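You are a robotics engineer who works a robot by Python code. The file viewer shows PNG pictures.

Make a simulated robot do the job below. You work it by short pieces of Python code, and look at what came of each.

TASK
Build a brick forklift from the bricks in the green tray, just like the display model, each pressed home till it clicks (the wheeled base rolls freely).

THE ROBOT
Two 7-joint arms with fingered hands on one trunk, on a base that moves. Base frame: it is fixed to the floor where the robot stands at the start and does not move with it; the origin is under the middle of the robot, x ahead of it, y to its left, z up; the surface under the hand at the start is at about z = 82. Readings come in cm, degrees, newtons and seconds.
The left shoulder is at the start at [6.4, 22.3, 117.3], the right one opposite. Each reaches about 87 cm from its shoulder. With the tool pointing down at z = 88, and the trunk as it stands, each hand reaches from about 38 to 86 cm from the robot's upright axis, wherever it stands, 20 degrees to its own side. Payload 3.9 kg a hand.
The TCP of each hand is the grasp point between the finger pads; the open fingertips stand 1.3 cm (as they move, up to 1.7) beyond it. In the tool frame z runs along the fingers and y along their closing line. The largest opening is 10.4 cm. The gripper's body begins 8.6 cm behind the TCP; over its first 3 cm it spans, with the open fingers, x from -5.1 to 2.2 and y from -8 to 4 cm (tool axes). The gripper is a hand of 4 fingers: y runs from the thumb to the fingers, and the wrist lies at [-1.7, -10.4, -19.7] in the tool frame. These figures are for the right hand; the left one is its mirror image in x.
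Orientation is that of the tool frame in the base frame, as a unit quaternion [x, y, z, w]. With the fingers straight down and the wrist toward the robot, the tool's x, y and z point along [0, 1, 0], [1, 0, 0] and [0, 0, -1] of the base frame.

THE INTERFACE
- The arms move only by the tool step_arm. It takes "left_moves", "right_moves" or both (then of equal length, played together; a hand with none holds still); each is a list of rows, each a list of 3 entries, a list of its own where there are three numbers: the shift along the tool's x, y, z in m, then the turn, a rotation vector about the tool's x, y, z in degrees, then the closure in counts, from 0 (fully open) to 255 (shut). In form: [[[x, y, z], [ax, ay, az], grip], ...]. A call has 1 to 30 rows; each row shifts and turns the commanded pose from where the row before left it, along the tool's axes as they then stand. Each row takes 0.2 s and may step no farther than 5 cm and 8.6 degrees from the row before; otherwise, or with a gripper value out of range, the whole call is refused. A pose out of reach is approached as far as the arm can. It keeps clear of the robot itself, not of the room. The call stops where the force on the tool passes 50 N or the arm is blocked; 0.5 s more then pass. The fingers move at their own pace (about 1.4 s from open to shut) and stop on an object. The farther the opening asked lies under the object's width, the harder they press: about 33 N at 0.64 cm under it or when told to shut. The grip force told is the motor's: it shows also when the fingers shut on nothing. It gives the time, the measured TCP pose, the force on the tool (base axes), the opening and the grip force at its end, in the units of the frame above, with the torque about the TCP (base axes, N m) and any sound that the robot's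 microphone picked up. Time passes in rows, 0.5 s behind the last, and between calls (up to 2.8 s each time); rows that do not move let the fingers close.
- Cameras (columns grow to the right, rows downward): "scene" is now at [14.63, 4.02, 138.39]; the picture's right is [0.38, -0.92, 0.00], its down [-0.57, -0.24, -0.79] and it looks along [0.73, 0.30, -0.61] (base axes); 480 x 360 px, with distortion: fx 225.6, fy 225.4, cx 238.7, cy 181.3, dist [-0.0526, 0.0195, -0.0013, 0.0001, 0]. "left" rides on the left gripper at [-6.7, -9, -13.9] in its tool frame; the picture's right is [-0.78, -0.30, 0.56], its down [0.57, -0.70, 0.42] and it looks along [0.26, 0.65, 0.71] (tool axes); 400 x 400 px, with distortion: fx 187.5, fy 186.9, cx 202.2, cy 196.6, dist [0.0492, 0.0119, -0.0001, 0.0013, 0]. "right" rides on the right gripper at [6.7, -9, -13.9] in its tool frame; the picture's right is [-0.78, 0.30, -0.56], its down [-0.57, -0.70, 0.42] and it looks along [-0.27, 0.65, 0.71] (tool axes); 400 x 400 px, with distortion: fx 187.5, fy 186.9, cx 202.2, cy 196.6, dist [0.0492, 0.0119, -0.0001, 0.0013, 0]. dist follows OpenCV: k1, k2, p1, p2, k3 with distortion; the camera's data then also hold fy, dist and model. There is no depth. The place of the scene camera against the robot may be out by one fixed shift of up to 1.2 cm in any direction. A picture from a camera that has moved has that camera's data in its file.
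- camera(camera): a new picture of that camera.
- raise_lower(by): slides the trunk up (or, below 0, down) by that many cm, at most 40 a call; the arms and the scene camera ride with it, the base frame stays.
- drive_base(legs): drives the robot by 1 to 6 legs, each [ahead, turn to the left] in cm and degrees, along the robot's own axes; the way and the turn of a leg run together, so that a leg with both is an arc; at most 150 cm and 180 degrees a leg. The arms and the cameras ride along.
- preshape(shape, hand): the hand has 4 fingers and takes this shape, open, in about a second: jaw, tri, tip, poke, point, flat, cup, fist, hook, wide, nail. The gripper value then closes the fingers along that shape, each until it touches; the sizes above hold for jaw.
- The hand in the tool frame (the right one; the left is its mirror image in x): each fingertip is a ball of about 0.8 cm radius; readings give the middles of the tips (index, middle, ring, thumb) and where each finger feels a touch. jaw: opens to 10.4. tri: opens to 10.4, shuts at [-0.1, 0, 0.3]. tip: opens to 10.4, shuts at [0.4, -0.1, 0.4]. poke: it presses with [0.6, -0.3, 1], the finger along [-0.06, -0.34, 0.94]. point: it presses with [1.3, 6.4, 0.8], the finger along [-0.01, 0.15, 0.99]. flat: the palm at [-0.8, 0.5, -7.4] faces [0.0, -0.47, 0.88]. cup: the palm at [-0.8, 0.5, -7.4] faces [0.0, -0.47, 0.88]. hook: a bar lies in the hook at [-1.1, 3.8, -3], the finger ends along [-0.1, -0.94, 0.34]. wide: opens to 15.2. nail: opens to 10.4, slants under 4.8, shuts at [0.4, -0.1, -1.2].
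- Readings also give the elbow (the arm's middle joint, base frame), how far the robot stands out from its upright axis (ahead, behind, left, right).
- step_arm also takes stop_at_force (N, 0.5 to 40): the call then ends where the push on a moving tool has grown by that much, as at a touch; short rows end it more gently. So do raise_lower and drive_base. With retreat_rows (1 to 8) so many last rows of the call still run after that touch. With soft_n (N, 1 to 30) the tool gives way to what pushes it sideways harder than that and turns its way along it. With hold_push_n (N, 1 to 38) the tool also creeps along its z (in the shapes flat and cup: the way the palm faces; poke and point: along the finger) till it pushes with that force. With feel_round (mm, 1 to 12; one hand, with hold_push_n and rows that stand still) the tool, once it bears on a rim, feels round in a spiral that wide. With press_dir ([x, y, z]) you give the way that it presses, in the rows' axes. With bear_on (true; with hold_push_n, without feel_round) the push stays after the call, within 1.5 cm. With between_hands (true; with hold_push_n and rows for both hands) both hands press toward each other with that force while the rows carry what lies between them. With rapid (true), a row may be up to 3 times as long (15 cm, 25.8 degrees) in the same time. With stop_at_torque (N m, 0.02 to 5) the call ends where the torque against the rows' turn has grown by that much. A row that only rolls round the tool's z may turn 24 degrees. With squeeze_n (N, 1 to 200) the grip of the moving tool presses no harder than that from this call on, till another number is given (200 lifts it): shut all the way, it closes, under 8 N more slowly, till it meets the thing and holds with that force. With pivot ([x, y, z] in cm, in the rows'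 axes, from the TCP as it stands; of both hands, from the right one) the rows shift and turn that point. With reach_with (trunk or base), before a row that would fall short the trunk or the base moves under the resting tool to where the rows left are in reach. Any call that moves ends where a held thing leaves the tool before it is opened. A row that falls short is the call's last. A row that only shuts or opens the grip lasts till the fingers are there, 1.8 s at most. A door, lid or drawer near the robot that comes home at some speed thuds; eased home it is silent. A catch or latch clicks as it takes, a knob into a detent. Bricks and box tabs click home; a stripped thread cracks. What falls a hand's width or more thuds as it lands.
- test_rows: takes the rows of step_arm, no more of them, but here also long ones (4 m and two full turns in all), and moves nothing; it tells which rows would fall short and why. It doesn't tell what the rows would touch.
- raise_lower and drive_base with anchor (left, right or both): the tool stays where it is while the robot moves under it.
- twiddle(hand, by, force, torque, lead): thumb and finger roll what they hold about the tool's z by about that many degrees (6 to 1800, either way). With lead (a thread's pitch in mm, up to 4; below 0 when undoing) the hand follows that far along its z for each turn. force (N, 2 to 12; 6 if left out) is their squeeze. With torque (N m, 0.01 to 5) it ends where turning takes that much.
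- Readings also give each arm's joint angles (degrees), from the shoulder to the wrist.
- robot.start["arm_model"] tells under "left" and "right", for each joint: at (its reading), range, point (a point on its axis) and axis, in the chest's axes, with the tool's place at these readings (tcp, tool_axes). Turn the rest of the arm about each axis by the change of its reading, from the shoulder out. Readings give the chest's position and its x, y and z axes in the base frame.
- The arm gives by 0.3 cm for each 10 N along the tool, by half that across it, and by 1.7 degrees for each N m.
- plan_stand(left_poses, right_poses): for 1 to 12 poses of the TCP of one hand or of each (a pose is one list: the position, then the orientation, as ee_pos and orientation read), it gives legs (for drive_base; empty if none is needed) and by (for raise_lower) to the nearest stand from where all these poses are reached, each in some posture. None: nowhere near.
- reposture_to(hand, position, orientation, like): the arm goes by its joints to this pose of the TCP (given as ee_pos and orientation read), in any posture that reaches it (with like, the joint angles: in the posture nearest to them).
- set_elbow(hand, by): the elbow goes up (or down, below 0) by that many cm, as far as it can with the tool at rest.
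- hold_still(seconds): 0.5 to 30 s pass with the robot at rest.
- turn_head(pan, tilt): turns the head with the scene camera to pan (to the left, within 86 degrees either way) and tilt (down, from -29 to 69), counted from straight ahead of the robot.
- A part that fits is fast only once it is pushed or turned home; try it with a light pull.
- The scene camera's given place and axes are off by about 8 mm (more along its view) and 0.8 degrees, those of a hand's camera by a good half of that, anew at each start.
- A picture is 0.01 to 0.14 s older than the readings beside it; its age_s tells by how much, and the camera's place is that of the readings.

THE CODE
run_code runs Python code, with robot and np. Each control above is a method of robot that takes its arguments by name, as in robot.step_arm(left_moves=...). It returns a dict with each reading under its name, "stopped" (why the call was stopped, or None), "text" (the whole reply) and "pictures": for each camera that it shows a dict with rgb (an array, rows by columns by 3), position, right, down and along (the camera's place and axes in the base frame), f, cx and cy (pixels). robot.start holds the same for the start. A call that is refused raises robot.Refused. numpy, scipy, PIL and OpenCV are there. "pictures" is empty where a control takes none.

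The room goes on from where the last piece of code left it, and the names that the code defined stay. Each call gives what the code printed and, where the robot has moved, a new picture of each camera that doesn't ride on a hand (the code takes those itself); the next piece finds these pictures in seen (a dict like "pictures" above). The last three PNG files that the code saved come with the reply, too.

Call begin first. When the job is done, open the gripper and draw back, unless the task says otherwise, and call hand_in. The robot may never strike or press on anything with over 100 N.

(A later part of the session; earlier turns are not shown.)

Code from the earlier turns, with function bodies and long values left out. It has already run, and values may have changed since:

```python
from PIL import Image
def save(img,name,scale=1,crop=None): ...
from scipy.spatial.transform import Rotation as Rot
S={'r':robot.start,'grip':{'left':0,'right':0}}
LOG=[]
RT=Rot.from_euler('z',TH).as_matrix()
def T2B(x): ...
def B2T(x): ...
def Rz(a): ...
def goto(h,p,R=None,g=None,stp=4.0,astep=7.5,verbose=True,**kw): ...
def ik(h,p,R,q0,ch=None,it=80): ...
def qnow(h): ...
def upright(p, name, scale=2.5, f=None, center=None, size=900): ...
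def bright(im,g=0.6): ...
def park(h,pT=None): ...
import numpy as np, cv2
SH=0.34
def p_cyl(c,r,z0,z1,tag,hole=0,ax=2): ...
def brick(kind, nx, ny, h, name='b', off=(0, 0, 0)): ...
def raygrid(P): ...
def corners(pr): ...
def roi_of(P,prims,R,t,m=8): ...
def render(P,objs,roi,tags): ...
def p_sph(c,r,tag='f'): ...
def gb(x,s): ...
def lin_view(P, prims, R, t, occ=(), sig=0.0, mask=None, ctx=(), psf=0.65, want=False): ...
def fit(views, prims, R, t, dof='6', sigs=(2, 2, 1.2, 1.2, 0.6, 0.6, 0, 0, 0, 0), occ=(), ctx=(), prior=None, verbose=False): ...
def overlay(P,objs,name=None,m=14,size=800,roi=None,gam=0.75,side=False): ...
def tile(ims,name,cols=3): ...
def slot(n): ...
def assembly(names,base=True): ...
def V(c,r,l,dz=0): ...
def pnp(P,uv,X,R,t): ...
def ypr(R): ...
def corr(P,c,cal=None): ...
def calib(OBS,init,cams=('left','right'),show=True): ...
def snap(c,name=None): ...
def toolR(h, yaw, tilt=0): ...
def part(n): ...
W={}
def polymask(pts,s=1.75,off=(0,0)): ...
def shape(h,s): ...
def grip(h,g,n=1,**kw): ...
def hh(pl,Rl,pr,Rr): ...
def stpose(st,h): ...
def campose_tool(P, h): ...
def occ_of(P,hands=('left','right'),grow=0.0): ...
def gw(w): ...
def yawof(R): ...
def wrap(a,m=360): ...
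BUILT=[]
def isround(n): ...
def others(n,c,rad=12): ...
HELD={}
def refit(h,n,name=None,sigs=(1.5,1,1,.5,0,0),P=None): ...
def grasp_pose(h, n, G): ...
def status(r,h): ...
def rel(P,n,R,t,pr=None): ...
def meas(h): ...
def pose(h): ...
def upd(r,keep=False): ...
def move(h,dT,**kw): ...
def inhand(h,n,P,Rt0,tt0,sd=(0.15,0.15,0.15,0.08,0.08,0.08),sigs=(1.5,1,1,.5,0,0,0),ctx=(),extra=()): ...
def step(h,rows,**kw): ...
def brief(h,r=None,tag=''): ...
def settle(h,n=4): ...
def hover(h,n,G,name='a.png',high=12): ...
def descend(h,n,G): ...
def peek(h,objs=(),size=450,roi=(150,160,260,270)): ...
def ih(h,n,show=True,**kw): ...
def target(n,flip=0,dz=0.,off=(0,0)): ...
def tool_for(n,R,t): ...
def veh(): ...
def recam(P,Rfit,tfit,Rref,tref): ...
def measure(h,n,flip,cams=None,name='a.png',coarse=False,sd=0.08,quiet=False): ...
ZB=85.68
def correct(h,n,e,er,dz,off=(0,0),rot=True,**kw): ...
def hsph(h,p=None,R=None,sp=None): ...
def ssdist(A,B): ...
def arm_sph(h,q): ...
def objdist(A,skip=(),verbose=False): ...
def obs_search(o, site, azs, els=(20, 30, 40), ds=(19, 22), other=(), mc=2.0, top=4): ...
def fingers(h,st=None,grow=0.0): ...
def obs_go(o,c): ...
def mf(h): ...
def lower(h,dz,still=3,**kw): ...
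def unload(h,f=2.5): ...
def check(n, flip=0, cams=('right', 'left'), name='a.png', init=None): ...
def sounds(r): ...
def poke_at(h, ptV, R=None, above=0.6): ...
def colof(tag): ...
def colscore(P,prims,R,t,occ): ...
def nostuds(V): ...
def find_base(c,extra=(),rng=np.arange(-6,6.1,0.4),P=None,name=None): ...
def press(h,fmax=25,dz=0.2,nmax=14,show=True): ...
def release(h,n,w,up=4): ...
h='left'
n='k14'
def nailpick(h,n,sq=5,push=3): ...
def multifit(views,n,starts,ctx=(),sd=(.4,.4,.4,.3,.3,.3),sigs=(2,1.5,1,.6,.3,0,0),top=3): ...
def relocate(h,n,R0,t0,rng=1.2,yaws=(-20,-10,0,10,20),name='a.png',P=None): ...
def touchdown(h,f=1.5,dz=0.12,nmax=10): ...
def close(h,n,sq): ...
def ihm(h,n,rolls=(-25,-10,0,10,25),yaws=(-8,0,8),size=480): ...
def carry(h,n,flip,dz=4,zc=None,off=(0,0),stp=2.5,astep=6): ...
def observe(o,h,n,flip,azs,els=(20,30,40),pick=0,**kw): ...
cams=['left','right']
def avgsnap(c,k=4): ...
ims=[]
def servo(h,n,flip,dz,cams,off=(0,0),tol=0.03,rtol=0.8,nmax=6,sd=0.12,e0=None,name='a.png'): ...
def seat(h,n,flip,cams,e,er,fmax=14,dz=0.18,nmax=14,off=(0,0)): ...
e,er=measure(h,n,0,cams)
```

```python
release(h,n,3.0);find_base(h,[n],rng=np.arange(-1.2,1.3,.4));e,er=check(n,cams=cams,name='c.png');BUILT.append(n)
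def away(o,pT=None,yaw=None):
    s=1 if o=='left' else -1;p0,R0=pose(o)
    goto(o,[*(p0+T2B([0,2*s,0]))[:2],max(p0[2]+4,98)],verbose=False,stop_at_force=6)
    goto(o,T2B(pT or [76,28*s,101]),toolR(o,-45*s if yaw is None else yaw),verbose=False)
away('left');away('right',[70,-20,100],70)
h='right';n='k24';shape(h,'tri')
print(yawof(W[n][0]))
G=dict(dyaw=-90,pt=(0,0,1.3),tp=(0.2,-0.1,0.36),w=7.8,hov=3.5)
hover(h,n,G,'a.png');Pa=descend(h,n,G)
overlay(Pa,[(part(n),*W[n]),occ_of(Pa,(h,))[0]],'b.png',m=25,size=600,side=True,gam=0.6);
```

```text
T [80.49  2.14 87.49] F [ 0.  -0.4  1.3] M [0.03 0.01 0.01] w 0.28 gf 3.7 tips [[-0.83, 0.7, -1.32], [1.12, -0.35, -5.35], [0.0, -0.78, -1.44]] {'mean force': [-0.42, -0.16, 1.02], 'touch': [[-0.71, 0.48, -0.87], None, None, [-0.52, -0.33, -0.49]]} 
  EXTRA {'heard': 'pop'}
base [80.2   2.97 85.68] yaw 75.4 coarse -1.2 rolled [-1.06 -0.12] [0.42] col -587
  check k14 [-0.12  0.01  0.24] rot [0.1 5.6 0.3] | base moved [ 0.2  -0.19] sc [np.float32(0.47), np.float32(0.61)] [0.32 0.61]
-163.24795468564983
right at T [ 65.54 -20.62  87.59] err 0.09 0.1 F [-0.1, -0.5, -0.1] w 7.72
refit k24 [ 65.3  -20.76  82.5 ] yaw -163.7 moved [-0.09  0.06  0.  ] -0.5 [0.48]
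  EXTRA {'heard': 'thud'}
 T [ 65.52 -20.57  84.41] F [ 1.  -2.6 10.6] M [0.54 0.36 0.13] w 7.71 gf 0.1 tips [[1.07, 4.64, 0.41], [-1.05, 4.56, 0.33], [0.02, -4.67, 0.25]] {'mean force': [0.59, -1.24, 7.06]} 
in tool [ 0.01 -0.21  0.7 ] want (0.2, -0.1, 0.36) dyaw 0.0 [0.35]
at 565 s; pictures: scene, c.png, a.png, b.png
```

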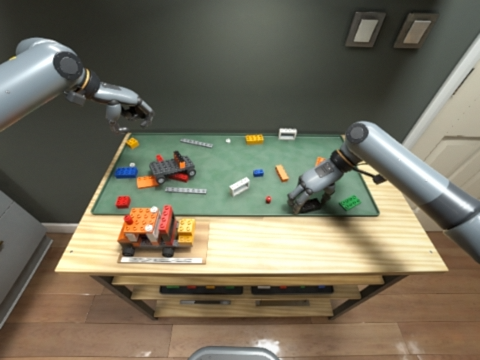

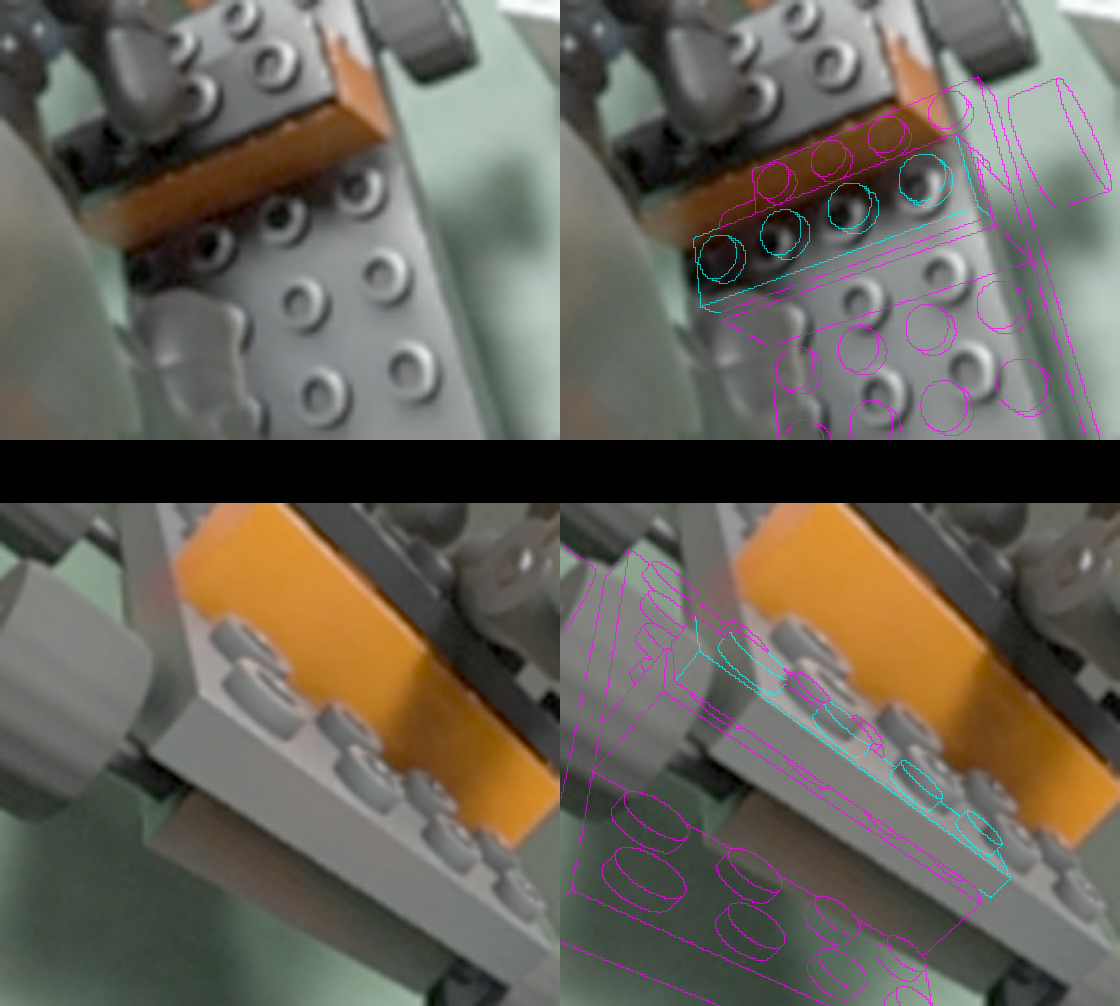

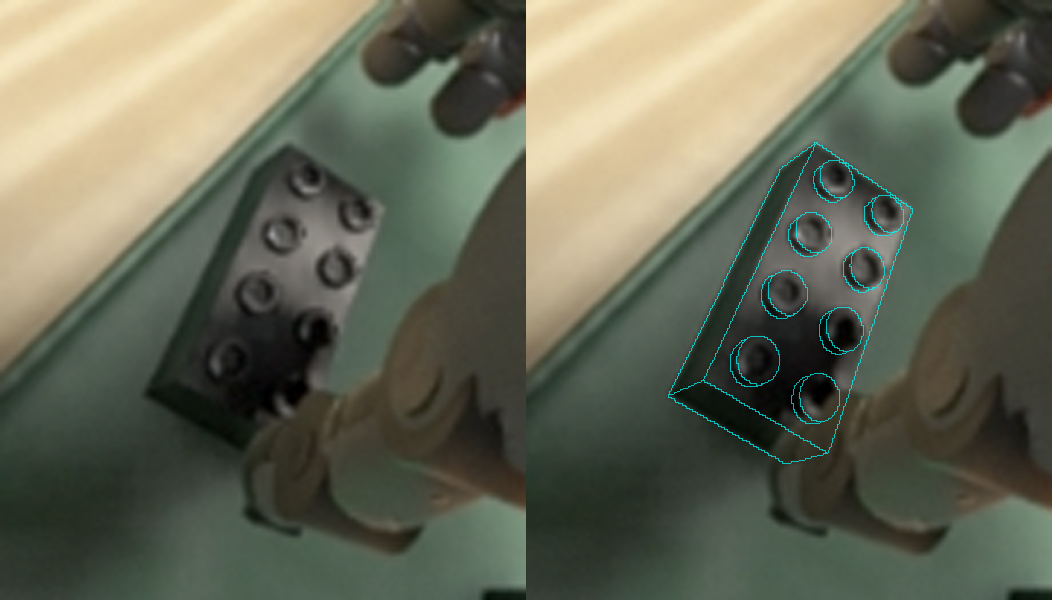

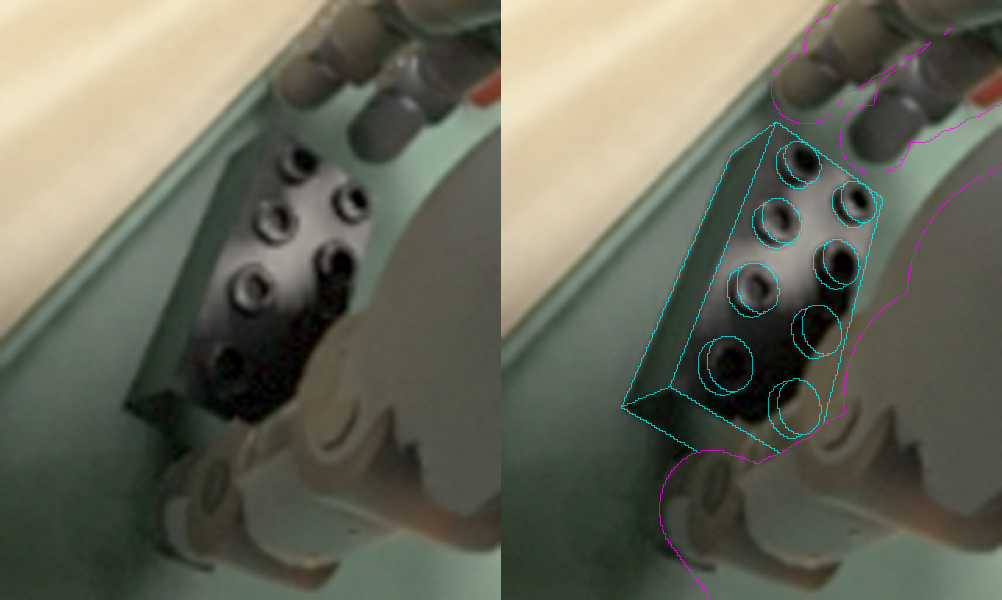

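```python
move('right',[0,0,6],stp=1.5)
for i,t in enumerate(LOG[-60:]):
    if 'heard' in t: print(i-60,[l for l in t.split('\n') if l.startswith(('clock','heard','left_ee_pos','left_touch','left_fingertips'))])
Ps=snap('scene');save(Ps['rgb'],'a.png',7,(100,125,240,215))
P=snap('left');save(bright(P['rgb'],.75),'b.png',2.5);brief('left')
```

```text
right at T [ 65.42 -20.56  90.26] err 0.08 0.1 F [-0.4, 0.6, -0.4] w 7.72
-21 ['clock: 533.4', 'left_ee_pos: [74.42, 30.44, 87.28]', 'left_fingertips: [[-0.82, 0.72, -1.36], [1.12, -0.35, -5.35], [3.03, -0.53, -6.08], [0.01, -0.79, -1.45]]', 'left_touch: [[-0.83, 0.66, -1.04], -, -, [-0.51, -0.32, -0.55]]', 'heard: click']
-17 ['clock: 537.1', 'left_ee_pos: [74.55, 30.45, 87.48]', 'left_fingertips: [[-0.9, 2.43, -1.31], [1.08, -0.3, -4.59], [2.98, -0.67, -5.49], [0.07, -2.23, -1.28]]', 'left_touch: [[-1.19, 2.3, -0.53], -, -, -]', 'heard: pop']
-2 ['clock: 564.8', 'left_ee_pos: [61.35, 53.02, 100.99]', 'left_fingertips: [[-0.93, 2.16, -1.11], [1.08, -0.3, -4.59], [2.98, -0.67, -5.49], [0.05, -2.41, -1.38]]', 'heard: thud']
 T [ 76.17  27.93 100.97] F [0.3 0.6 0.1] M [-0.01 -0.03  0.02] w 2.94 gf 0.0 tips [[-0.93, 2.16, -1.11], [1.08, -0.3, -4.59], [0.05, -2.41, -1.38]] {}
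at 567 s; pictures: scene, a.png, b.png
```

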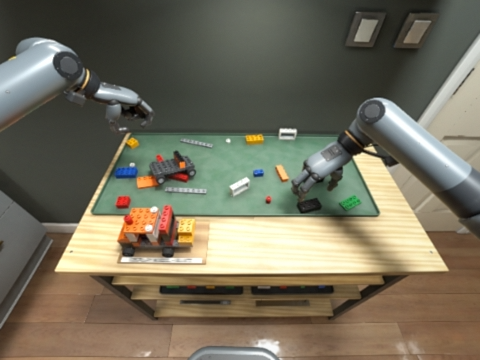

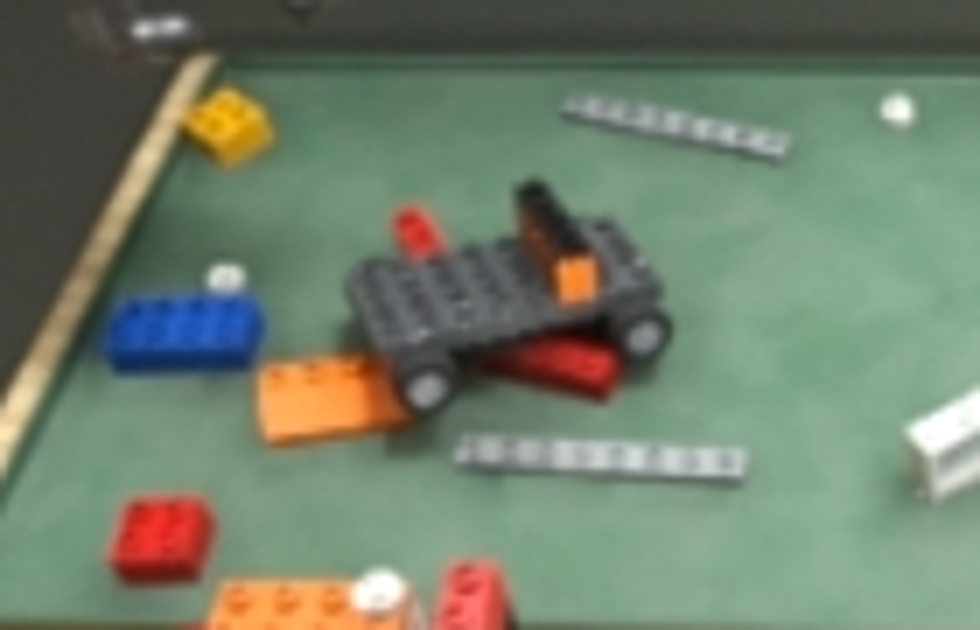

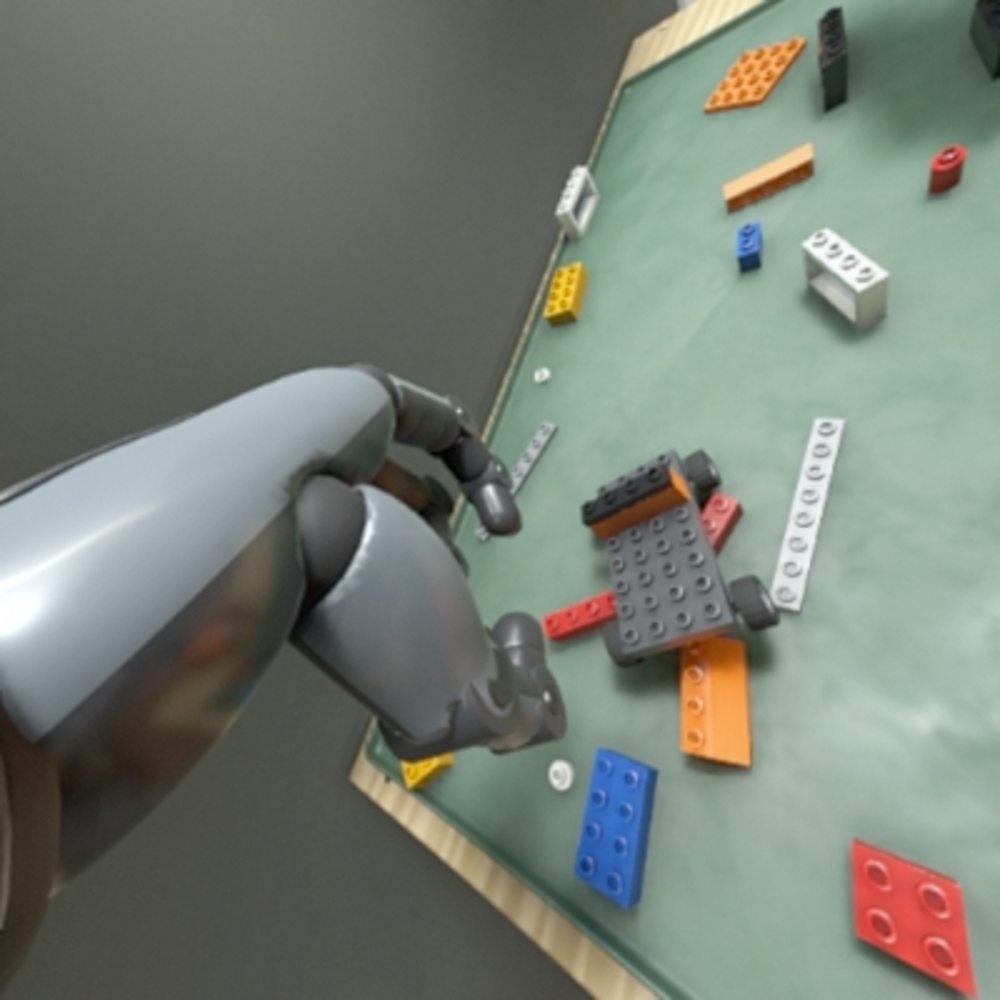

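```python
uv=(np.array([(630,637),(712,609),(684,513),(614,545),(662,463),(598,500)])+.5)/2.5-.5
X=np.array([V(7.5,.5,0,SH),V(7.5,3.5,0,SH),V(3.5,3.5,0,SH),V(3.5,.5,0,SH),V(2.5,3.5,4,SH),V(2.5,.5,4,SH)])
R,t,e_=pnp(P,uv,X,RT@Rz(105),T2B([78,22,86.5]));print(B2T(t),ypr(R),e_)
Ps=corr(Ps,'scene')
R,t,inf=fit([P],veh(),R,t,'6',sigs=(2,1.5,1,.5,0,0),occ=occ_of(P));print(B2T(t),ypr(R),inf['sc']);W['base']=(R,t)
a=overlay(P,[(veh(),R,t)]+[(part(m),*W[m]) for m in ('r14a','r14b','slope','blue24','l_l','g_r','r22')],roi=(200,150,400,400),size=900,gam=0.7,side=True)
Image.fromarray(a).save('a.png')
```

```text
[76.68 21.47 88.32] [118.  -14.7   9.4] 2.3317554912617027
[77.57 21.22 87.03] [120.27  -9.14   8.18] [0.66]
at 567 s; pictures: a.png
```

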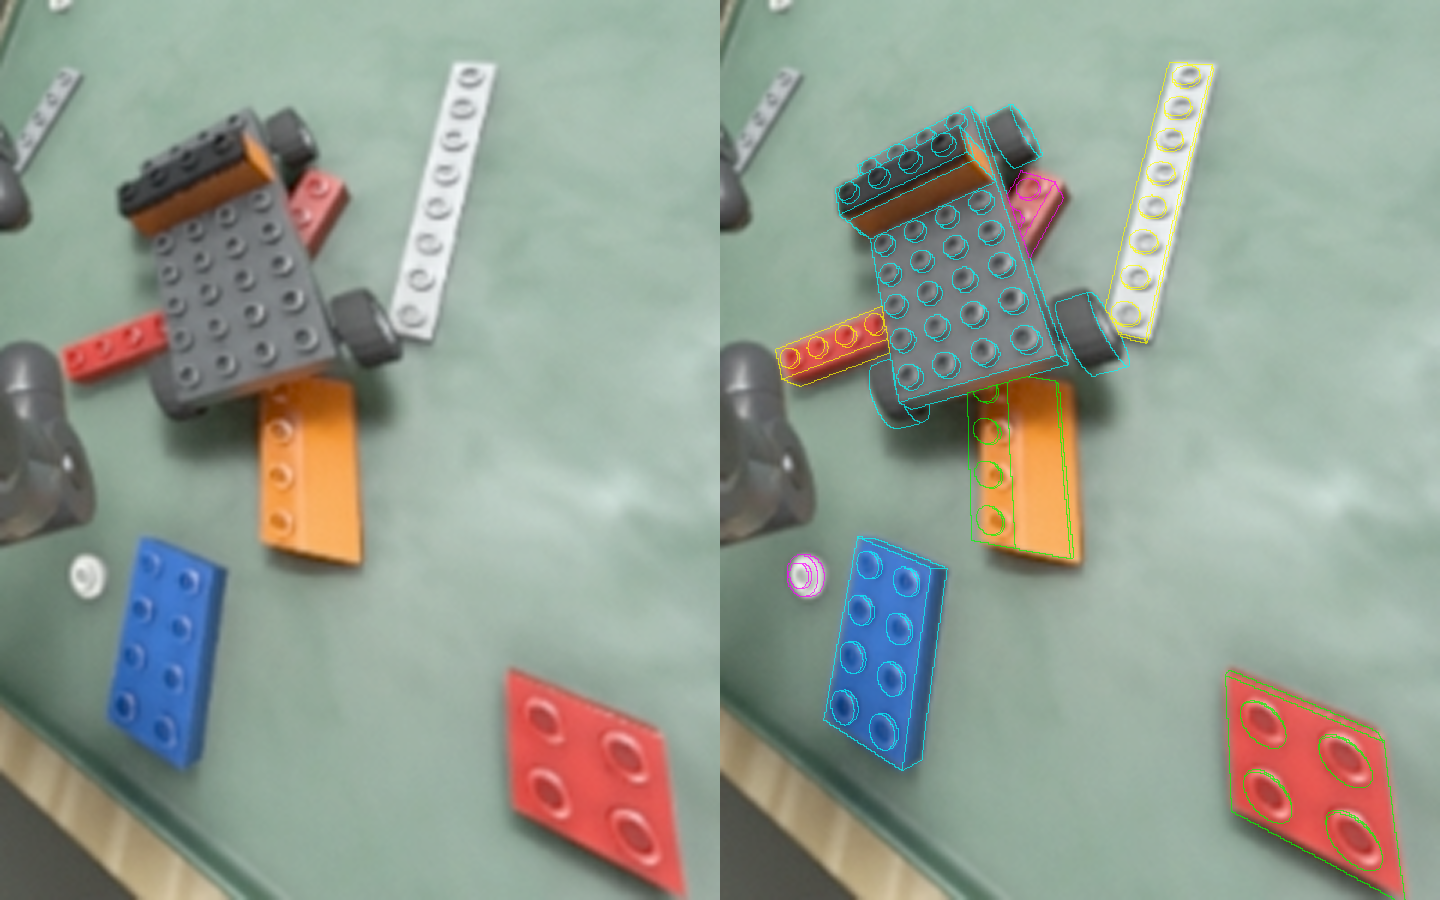

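```python
h='left';shape(h,'tri');n='base'
G=dict(dyaw=-90,pt=(0.3,0,-0.42),tp=(0.05,-0.05,0.36),w=8.2)
p,R=grasp_pose(h,n,G);q,e_,m=ik(h,p,R,qnow(h));print(B2T(p),q,e_,m,objdist(arm_sph(h,q)))
goto(h,p-R[:,2]*10,R,g=gw(8.2));goto(h,p-R[:,2]*4.5,R,stop_at_force=4);settle(h)
P=snap(h);Rb,tb,inf=fit([P],veh(),*W['base'],'6',sigs=(2,1.5,1,.5,0,0),occ=occ_of(P));print(B2T(tb),ypr(Rb),inf['sc']);W['base']=(Rb,tb)
p,R=grasp_pose(h,n,G)
goto(h,p-R[:,2]*2,R,stop_at_force=3);goto(h,p,R,stop_at_force=2,stp=1);settle(h);brief(h)
P=snap(h);overlay(P,[(veh(),Rb,tb),occ_of(P,(h,))[0]],'a.png',m=20,size=700,gam=0.6,side=True);
```

```text
[77.47 21.46 87.01] [ 62.17  51.33 -70.76  92.82  47.82 -85.94  85.14] 3.2187820436744725e-14 29.060526110145346 (np.float64(8.314872484925994), 'model')
left at T [79.4  20.82 96.74] err 0.10 0.2 F [0.5, 0.9, -0.3] w 8.25
left at T [78.35 21.18 91.41] err 0.03 0.2 F [-0.5, -0.2, -0.4] w 8.25
[77.73 21.25 86.97] [120.37  -9.95   8.34] [0.68]
left at T [78.04 21.38 88.86] err 0.06 0.2 F [0.2, -0.4, 0.3] w 8.25
left at T [77.67 21.51 86.94] err 0.04 0.0 F [-0.2, 0.0, 0.1] w 8.25
 T [77.76 21.55 86.91] F [ 0.7 -0.3  0. ] M [ 0.03 -0.   -0.04] w 8.25 gf 0.1 tips [[-1.12, 4.92, 0.53], [1.17, 4.91, 0.41], [-0.02, -4.95, 0.34]] {'mean force': [0.0, -0.16, 0.24]}
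at 577 s; pictures: scene, a.png
```

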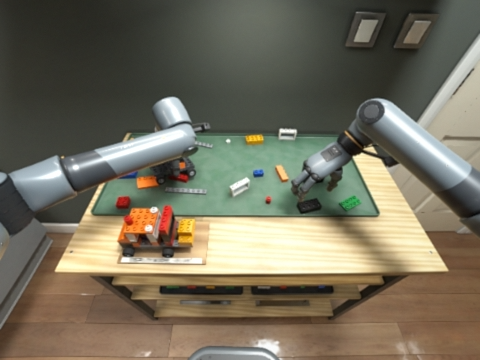

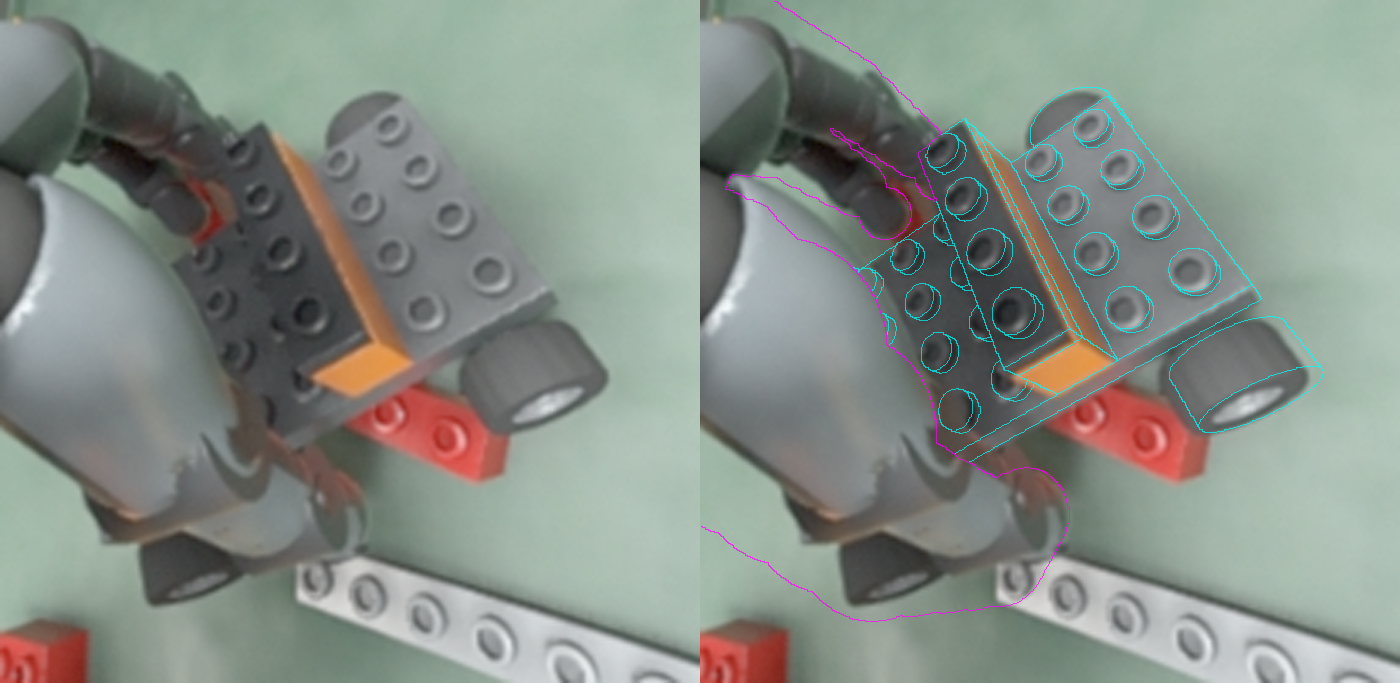

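```python
close(h,n,6)
p,R=pose(h);VH=(R.T@W['base'][0],R.T@(W['base'][1]-p))
move(h,[0,0,5],stp=0.8);settle(h);brief(h)
P=snap(h);p,R=campose_tool(P,h)
Rb,tb,inf=fit([P],veh(),R@VH[0],p+R@VH[1],'6',sigs=(2.5,2,1.5,1,.5,0,0),occ=occ_of(P));print(B2T(tb),ypr(Rb),inf['sc']);W['base']=(Rb,tb)
print(VH[1],R.T@(tb-p));VH=(R.T@Rb,R.T@(tb-p))
overlay(P,[(veh(),Rb,tb)],'a.png',m=30,size=700,gam=0.6,side=True);
```

```text
shut T [77.89 21.5  87.  ] F [1.7 0.5 2.2] M [-0.04  0.01  0.03] w 5.76 gf 0.1 tips [[-0.99, 3.3, 0.4], [1.06, 3.55, 0.37], [0.0, -4.09, 0.17]] {'mean force': [2.13, 1.58, 4.23]} 
  shut T [77.63 21.41 87.12] F [2.  1.2 4.3] M [ 0.06 -0.17  0.01] w 5.49 gf 5.4 tips [[-1.02, 3.21, 0.38], [1.1, 3.53, 0.22], [0.03, -4.04, 0.21]] {'mean force': [1.69, 1.63, 3.72]} 
  EXTRA {'stopped in row 5 (left hand)': 'the held thing left the tool; the commanded pose is now the measured one'}
STOP stopped in row 5 (left hand): the held thing left the tool; the commanded pose is now the measured one
left at T [77.7  21.5  89.11] err 2.84 0.1 F [0.5, -0.4, 1.1] w 2.93
 T [77.68 21.5  89.15] F [-0.1 -0.7 -0.7] M [0.03 0.01 0.03] w 0.01 gf 5.6 tips [[-0.62, 0.53, 0.45], [1.17, 0.58, 0.29], [0.07, -0.64, 0.31]] {'mean force': [-0.07, 0.19, -0.14]} 
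[77.94 21.3  88.51] [118.6   -8.43  16.69] [0.52]
[-0.25 -0.09 -0.06] [-0.31  0.27  0.64]
at 584 s; pictures: scene, a.png
```

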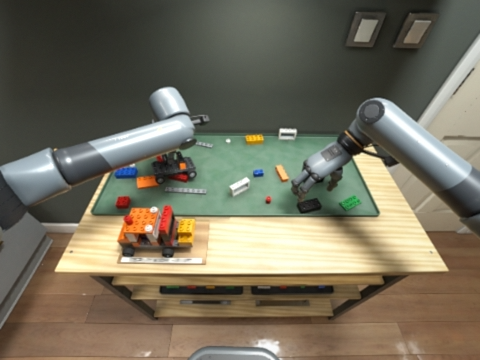

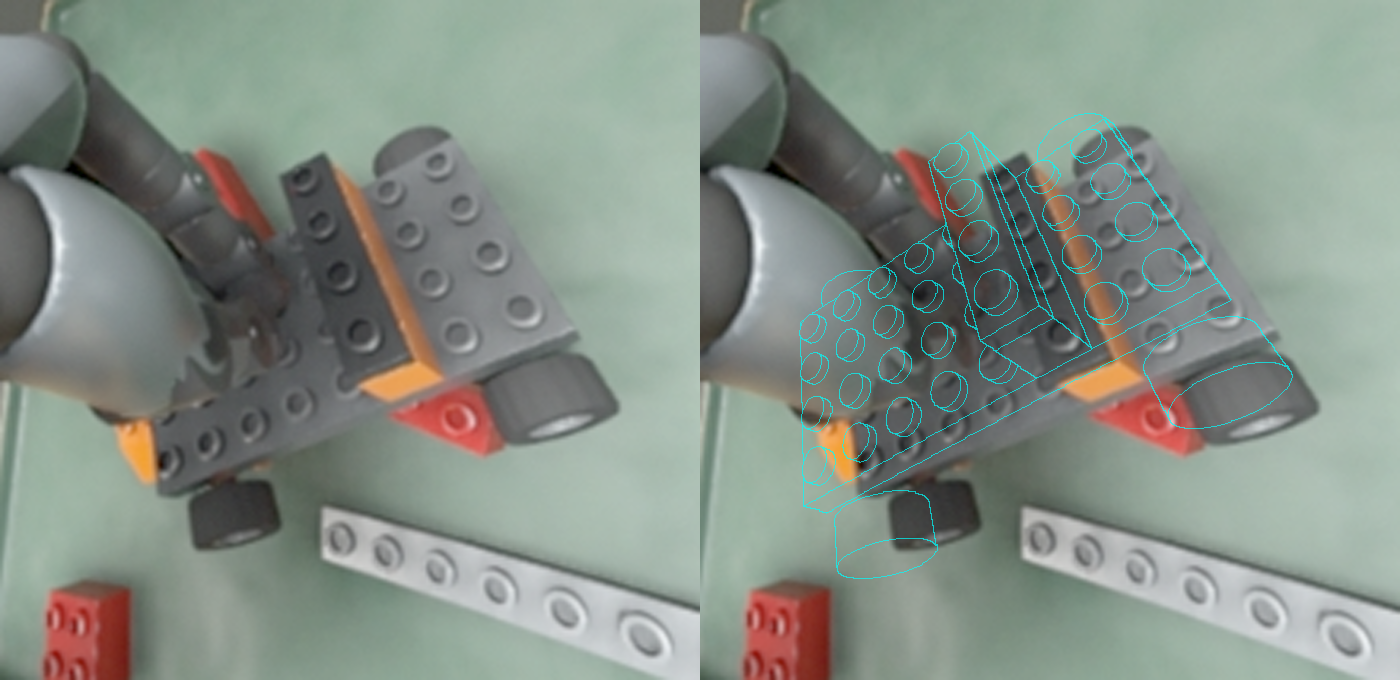

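```python
move(h,[0,0,4],stp=1.5);grip(h,gw(3.0));settle(h)
P=snap(h);W['base']=(RT@Rot.from_euler('ZYX',[120.4,-10,8.3],degrees=True).as_matrix(),T2B([77.73,21.25,86.97]))
Rb,tb,inf=fit([P],veh(),*W['base'],'6',sigs=(3,3,2.5,2,1.5,1,.5,0,0),occ=occ_of(P));print(B2T(tb),ypr(Rb),inf['sc']);W['base']=(Rb,tb)
overlay(P,[(veh(),Rb,tb)],'a.png',m=30,size=700,gam=0.6,side=True);
G=dict(dyaw=180,pt=(-2.4,0,1.35),tp=(0.1,-0.1,0.36),w=3.0)
p,R=grasp_pose(h,n,G);q,e_,m=ik(h,p,R,qnow(h));print(B2T(p),q,e_,m,objdist(arm_sph(h,q)))
```

```text
left at T [77.69 21.48 93.16] err 0.05 0.0 F [-0.4, -0.7, 1.0] w 0.01
[77.72 20.98 86.57] [114.11  -8.89   9.58] [0.64]
[79.   18.56 87.87] [ 59.57  42.6  -47.09  65.03  92.4  -76.62 -36.93] 4.6005327570989375e-14 38.38191942023707 (np.float64(8.143216342224456), 'model')
at 587 s; pictures: scene, a.png
```

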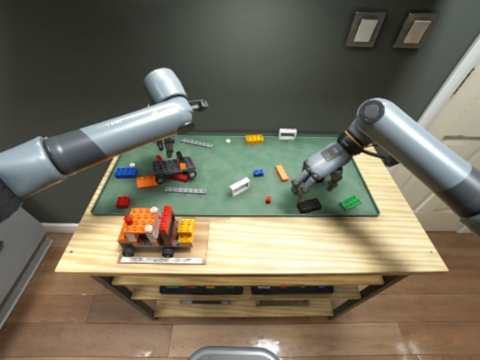

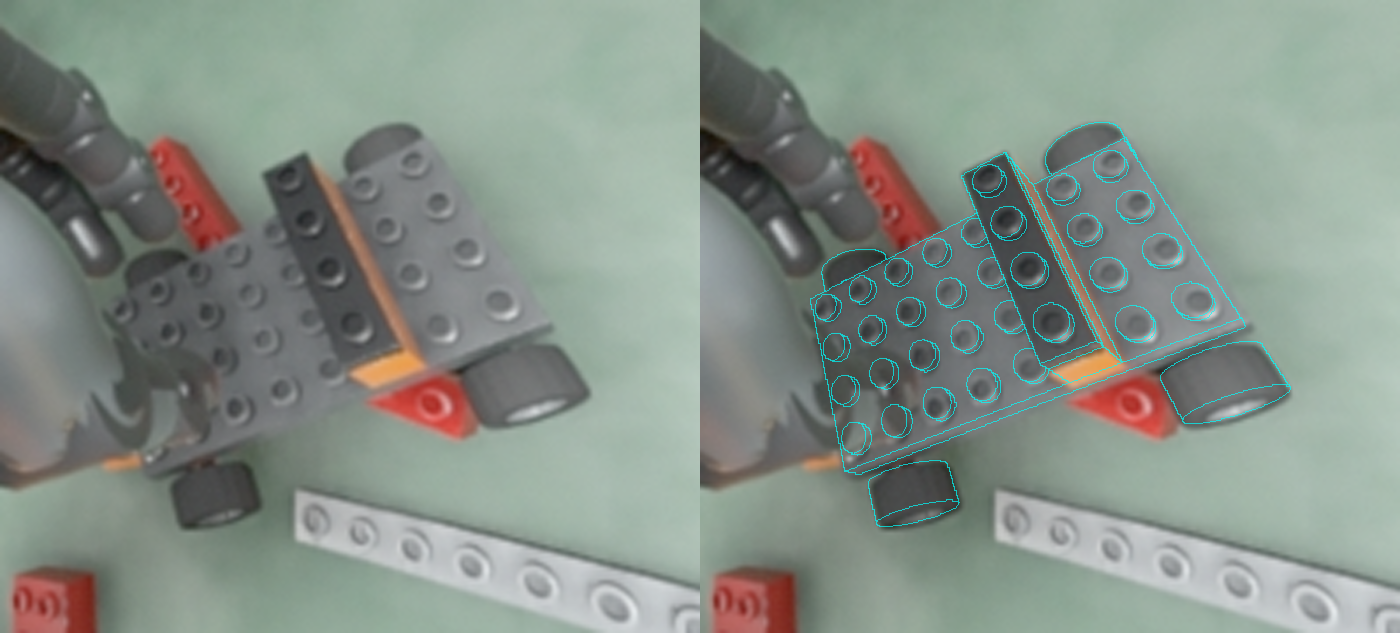

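```python
goto(h,p-R[:,2]*7,R);goto(h,p-R[:,2]*4.5,R,stop_at_force=4);settle(h)
P=snap(h);Rb,tb,inf=fit([P],veh(),*W['base'],'6',sigs=(2,1.5,1,.5,0,0),occ=occ_of(P));print(B2T(tb),ypr(Rb),inf['sc']);W['base']=(Rb,tb)
p,R=grasp_pose(h,n,G)
goto(h,p-R[:,2]*2.4,R,stop_at_force=3);goto(h,p,R,stop_at_force=2,stp=1);settle(h);brief(h)
p,R=pose(h);VH=(R.T@W['base'][0],R.T@(W['base'][1]-p))
close(h,n,5);close(h,n,9)
move(h,[0,0,1.5],stp=0.5);settle(h);brief(h)
def vih(h):
    global VH
    P=snap(h);p,R=campose_tool(P,h)
    Rb,tb,inf=fit([P],veh(),R@VH[0],p+R@VH[1],'6',sigs=(3,2.5,2,1.5,1,.5,0,0),occ=occ_of(P));print(B2T(tb),ypr(Rb),inf['sc']);W['base']=(Rb,tb)
    print(VH[1],R.T@(tb-p));VH=(R.T@Rb,R.T@(tb-p))
    overlay(P,[(veh(),Rb,tb)],'a.png',m=30,size=700,gam=0.6,side=True)
vih(h)
```

```text
left at T [80.48 17.99 94.7 ] err 0.08 0.1 F [0.0, 0.3, 0.1] w 2.73
left at T [79.92 18.29 92.28] err 0.07 0.1 F [0.0, -0.3, -0.7] w 2.73
[77.51 20.82 87.17] [114.36  -8.26   9.11] [0.68]
left at T [79.28 18.27 90.89] err 0.05 0.1 F [-0.1, 0.0, -0.6] w 2.73
left at T [78.76 18.43 88.46] err 0.05 0.1 F [-0.2, 1.1, 0.3] w 2.73
 T [78.71 18.43 88.39] F [-0.7  0.2  0. ] M [-0.02 -0.    0.  ] w 2.73 gf 0.1 tips [[-0.9, 2.15, 0.41], [1.1, 2.34, 0.34], [0.0, -2.36, 0.32]] {'mean force': [0.01, -0.16, 0.24]} 
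  shut T [78.72 18.44 88.4 ] F [ 0.3 -0.1  2. ] M [0.   0.   0.03] w 1.06 gf 4.8 tips [[-0.77, 1.35, 0.36], [1.13, 1.41, 0.44], [-0.05, -1.48, 0.37]] {'mean force': [0.18, 0.14, 0.49], 'touch': [[-0.82, 0.72, 0.44], [1.13, 0.65, 0.39], None, [0.02, -0.77, 0.35]]} 
  shut T [78.71 18.43 88.38] F [-0.2  0.1  1. ] M [0.03 0.01 0.  ] w 1.07 gf 9.1 tips [[-0.77, 1.35, 0.36], [1.15, 1.29, 0.37], [-0.05, -1.48, 0.37]] {'mean force': [0.26, 0.17, 0.27], 'touch': [[-0.85, 0.62, 0.43], [1.16, 0.73, 0.4], None, [-0.01, -0.75, 0.23]]} 
left at T [78.78 18.42 89.95] err 0.02 0.0 F [-0.1, -1.4, -0.7] w 1.07
 T [78.85 18.41 89.89] F [ 0.2  0.  -0.5] M [-0.   -0.04  0.  ] w 1.07 gf 9.1 tips [[-0.77, 1.35, 0.36], [1.15, 1.29, 0.37], [-0.05, -1.48, 0.37]] {'mean force': [-0.02, -0.27, -0.88], 'touch': [[-0.77, 0.66, 0.4], [1.04, 0.63, 0.42], None, [0.04, -0.85, 0.25]]} 
[77.65 20.87 88.56] [113.97  -8.64   9.1 ] [0.68]
[ 0.12 -2.49  1.67] [ 0.25 -2.55  1.79]
at 602 s; pictures: scene, a.png
```

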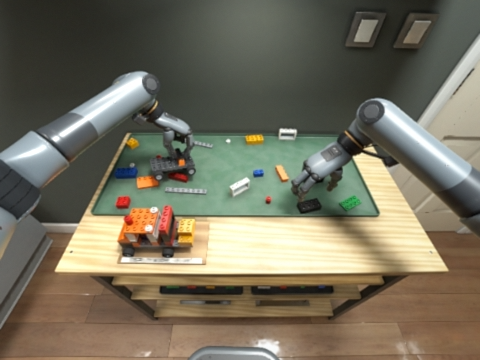

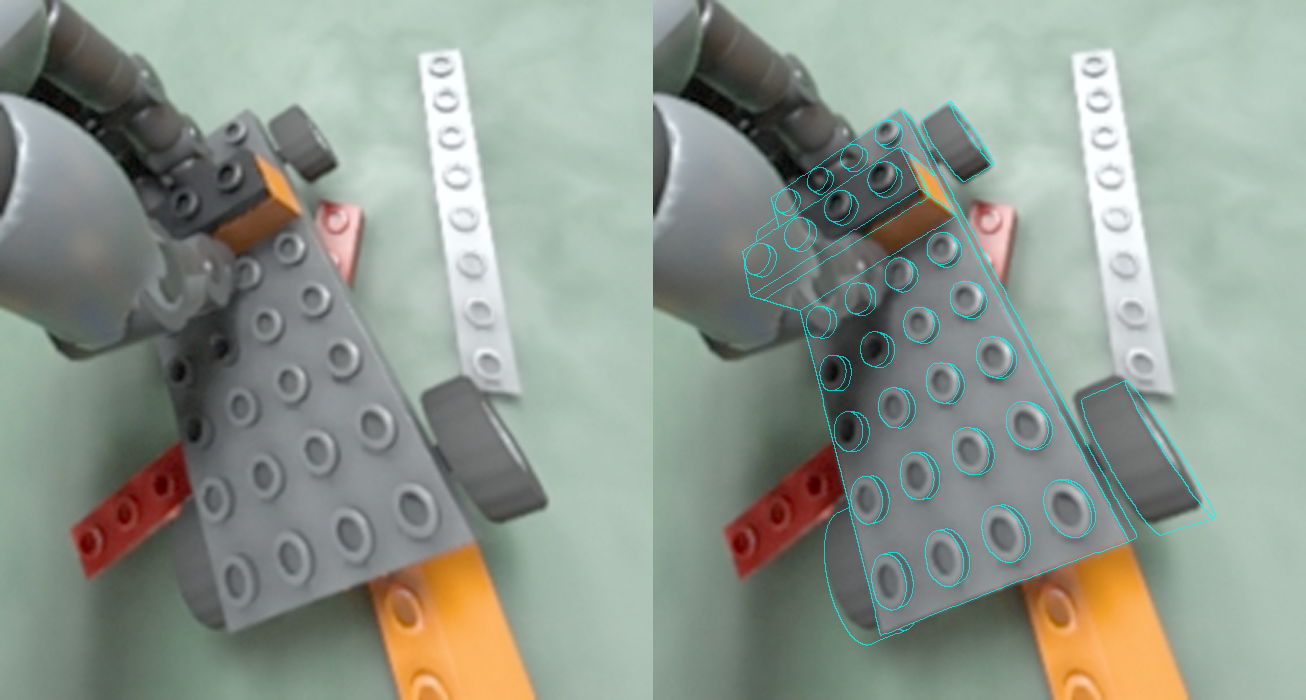

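```python
move(h,[0,0,3],stp=1,verbose=False);Pw1=snap(h);Ww1=None
Rg,tg=RT@Rz(90),T2B([82,6,ZB]);Rh=Rg@VH[0].T;ph=tg-Rh@VH[1]
print(ik(h,ph,Rh,qnow(h)))
goto(h,ph+[0,0,5],Rh,stp=1.5,astep=4);settle(h);vih(h)
Rh=Rg@VH[0].T;ph=tg-Rh@VH[1]
goto(h,ph+[0,0,0.6],Rh,stp=1,stop_at_force=3);touchdown(h,1.5,dz=0.15);brief(h)
P=snap(h);p,R=campose_tool(P,h);W['base']=(Rg,tg);refit(h,'base','a.png',sigs=(2.5,2,1,.5,0,0));
```

```text
(array([ 67.34,  19.67, -41.29,  45.25,  88.02, -76.14, -63.73]), np.float64(4.2027066765459905e-14), np.float64(38.86075370534731))
left at T [81.7   3.39 92.43] err 0.12 0.2 F [0.5, 0.1, -1.9] w 1.07
[81.94  6.1  90.53] [90.   -0.06  0.55] [0.56]
[ 0.25 -2.55  1.79] [ 0.27 -2.54  1.86]
left at T [81.75  3.55 88.1 ] err 0.10 0.1 F [0.6, -0.6, -0.8] w 1.07
  touch at z 87.32 F 3.1
 T [81.62  3.6  87.32] F [-0.9 -0.6  2.5] M [-0.04  0.    0.  ] w 1.12 gf 9.2 tips [[-0.77, 1.35, 0.36], [1.15, 1.29, 0.37], [-0.05, -1.48, 0.37]] {'mean force': [-0.77, -0.17, 3.08], 'touch': [[-0.8, 0.72, 0.34], [1.09, 0.62, 0.44], None, [-0.06, -0.8, 0.29]]} 
refit base [81.92  6.   85.68] yaw 90.1 moved [-0.08  0.    0.  ] 0.1 [0.57]
at 616 s; pictures: scene, a.png
```

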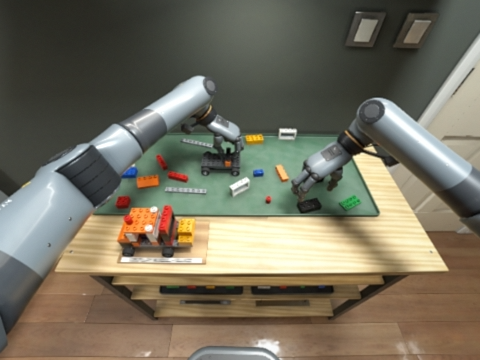

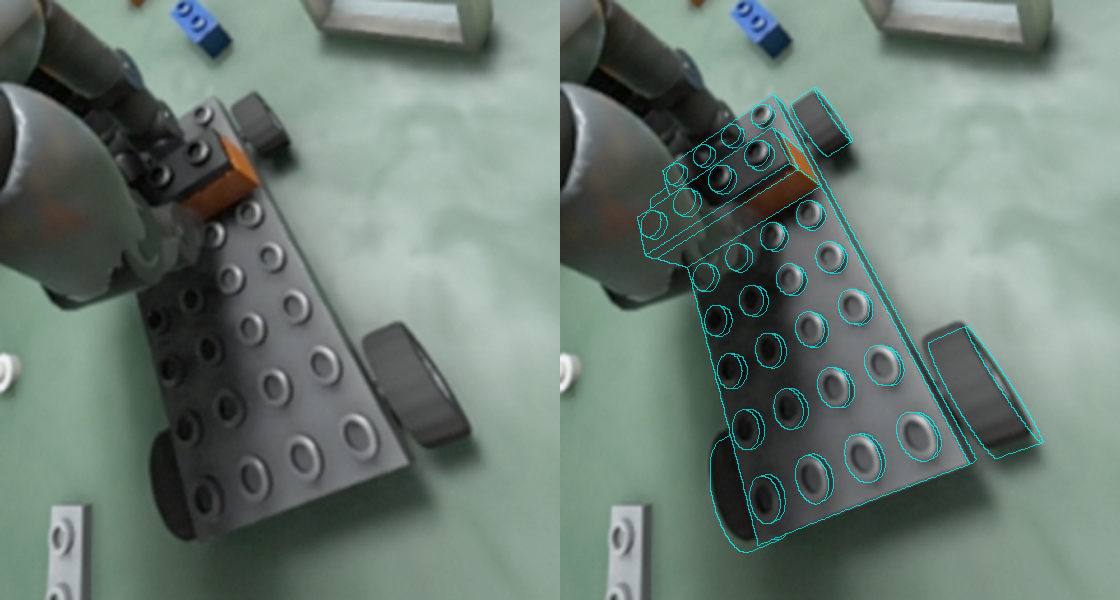

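```python
def observe_at(o,site,azs,oth,els=(20,30,40),pick=0,**kw):
    if S['r'][o+'_shape']!='fist':
        if pose(o)[0][2]<93: move(o,[0,0,94-pose(o)[0][2]],verbose=False)
        shape(o,'fist')
    O=obs_search(o,site,azs,els,other=oth,**kw);assert O
    obs_go(o,O[pick]);return O
oth=[np.r_[hsph(h)+[0,0,dz,0],arm_sph(h,qnow(h))] for dz in (0,4)]
O=observe_at('right',target('k14')[1],(-125,-140),oth)
cams=['left','right']
check('o14a',cams=cams,name=None);check('k14',cams=cams,name='a.png')
Pr=snap('right');Pl=snap('left')
def wheelfit(views):
    x0=np.array([4.8,1.85,1.35,3.55,4.7]);
    def sc(x):
        s=[]
        for P,(R,t) in views:
            pr=[p_cyl([sx*x[0],-x[1]],x[2],*sorted((sy*x[3],sy*x[4])),'w',ax=1) for sx in(-1,1) for sy in(-1,1)]
            o=lin_view(P,pr,R,t,occ_of(P)+[([p for p in veh() if p['tag']!='basew'],R,t)],0.5);s.append(o[2])
        return np.mean(s)
    b=sc(x0)
    for d in (0.2,0.1,0.05):
        for i in range(5):
            for sg in(1,-1):
                x=x0.copy();x[i]+=sg*d;s=sc(x)
                if s>b: b=s;x0=x;break
    return x0,b
vs=[(P,fit([P],[p for p in veh() if p['tag']!='basew'],*W['base'],'6',sigs=(1,.5,0),occ=occ_of(P))[:2]) for P in (Pr,Pl)]
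print(wheelfit(vs))
```

```text
[87.9 -8.3 87.1] (-125, 20, 19, 0.5, -0.45) hand 4.6 obj 4.5 [ 39.  31. -38.  80.  41. -30.  -6.] 54
[75.   6.5 93.5] (-125, 20, 19, 0.55, 0.45) hand 4.0 obj 4.8 [  39.   28.  -32.   94.   92.  -59. -129.] 43
[87.8 -8.3 88.1] (-125, 30, 19, 0.5, -0.45) hand 4.1 obj 5.0 [ 46.  33. -44.  79.  42. -40.  -1.] 56
[88.9 -7.2 91. ] (-125, 20, 19, 0.5, -0.45) hand 2.9 obj 6.3 [ 37.  29. -37.  83.  34. -26. -20.] 52
obs [87.96 -8.29 87.06] elbow [ 40.94 -32.96  99.26]
  check o14a [-0.06  0.04  0.17] rot [ 0.1 -0.6 -0.2] | base moved [ 0.05 -0.  ] sc [np.float32(0.57), np.float32(0.59)] [0.56 0.75]
  check k14 [0.1  0.   0.12] rot [ 0.  -5.8  0.7] | base moved [-0.   -0.01] sc [np.float32(0.57), np.float32(0.61)] [0.5  0.65]
(array([5.15, 1.55, 1.05, 3.35, 4.65]), np.float32(0.5893419))
at 630 s; pictures: scene, a.png
```

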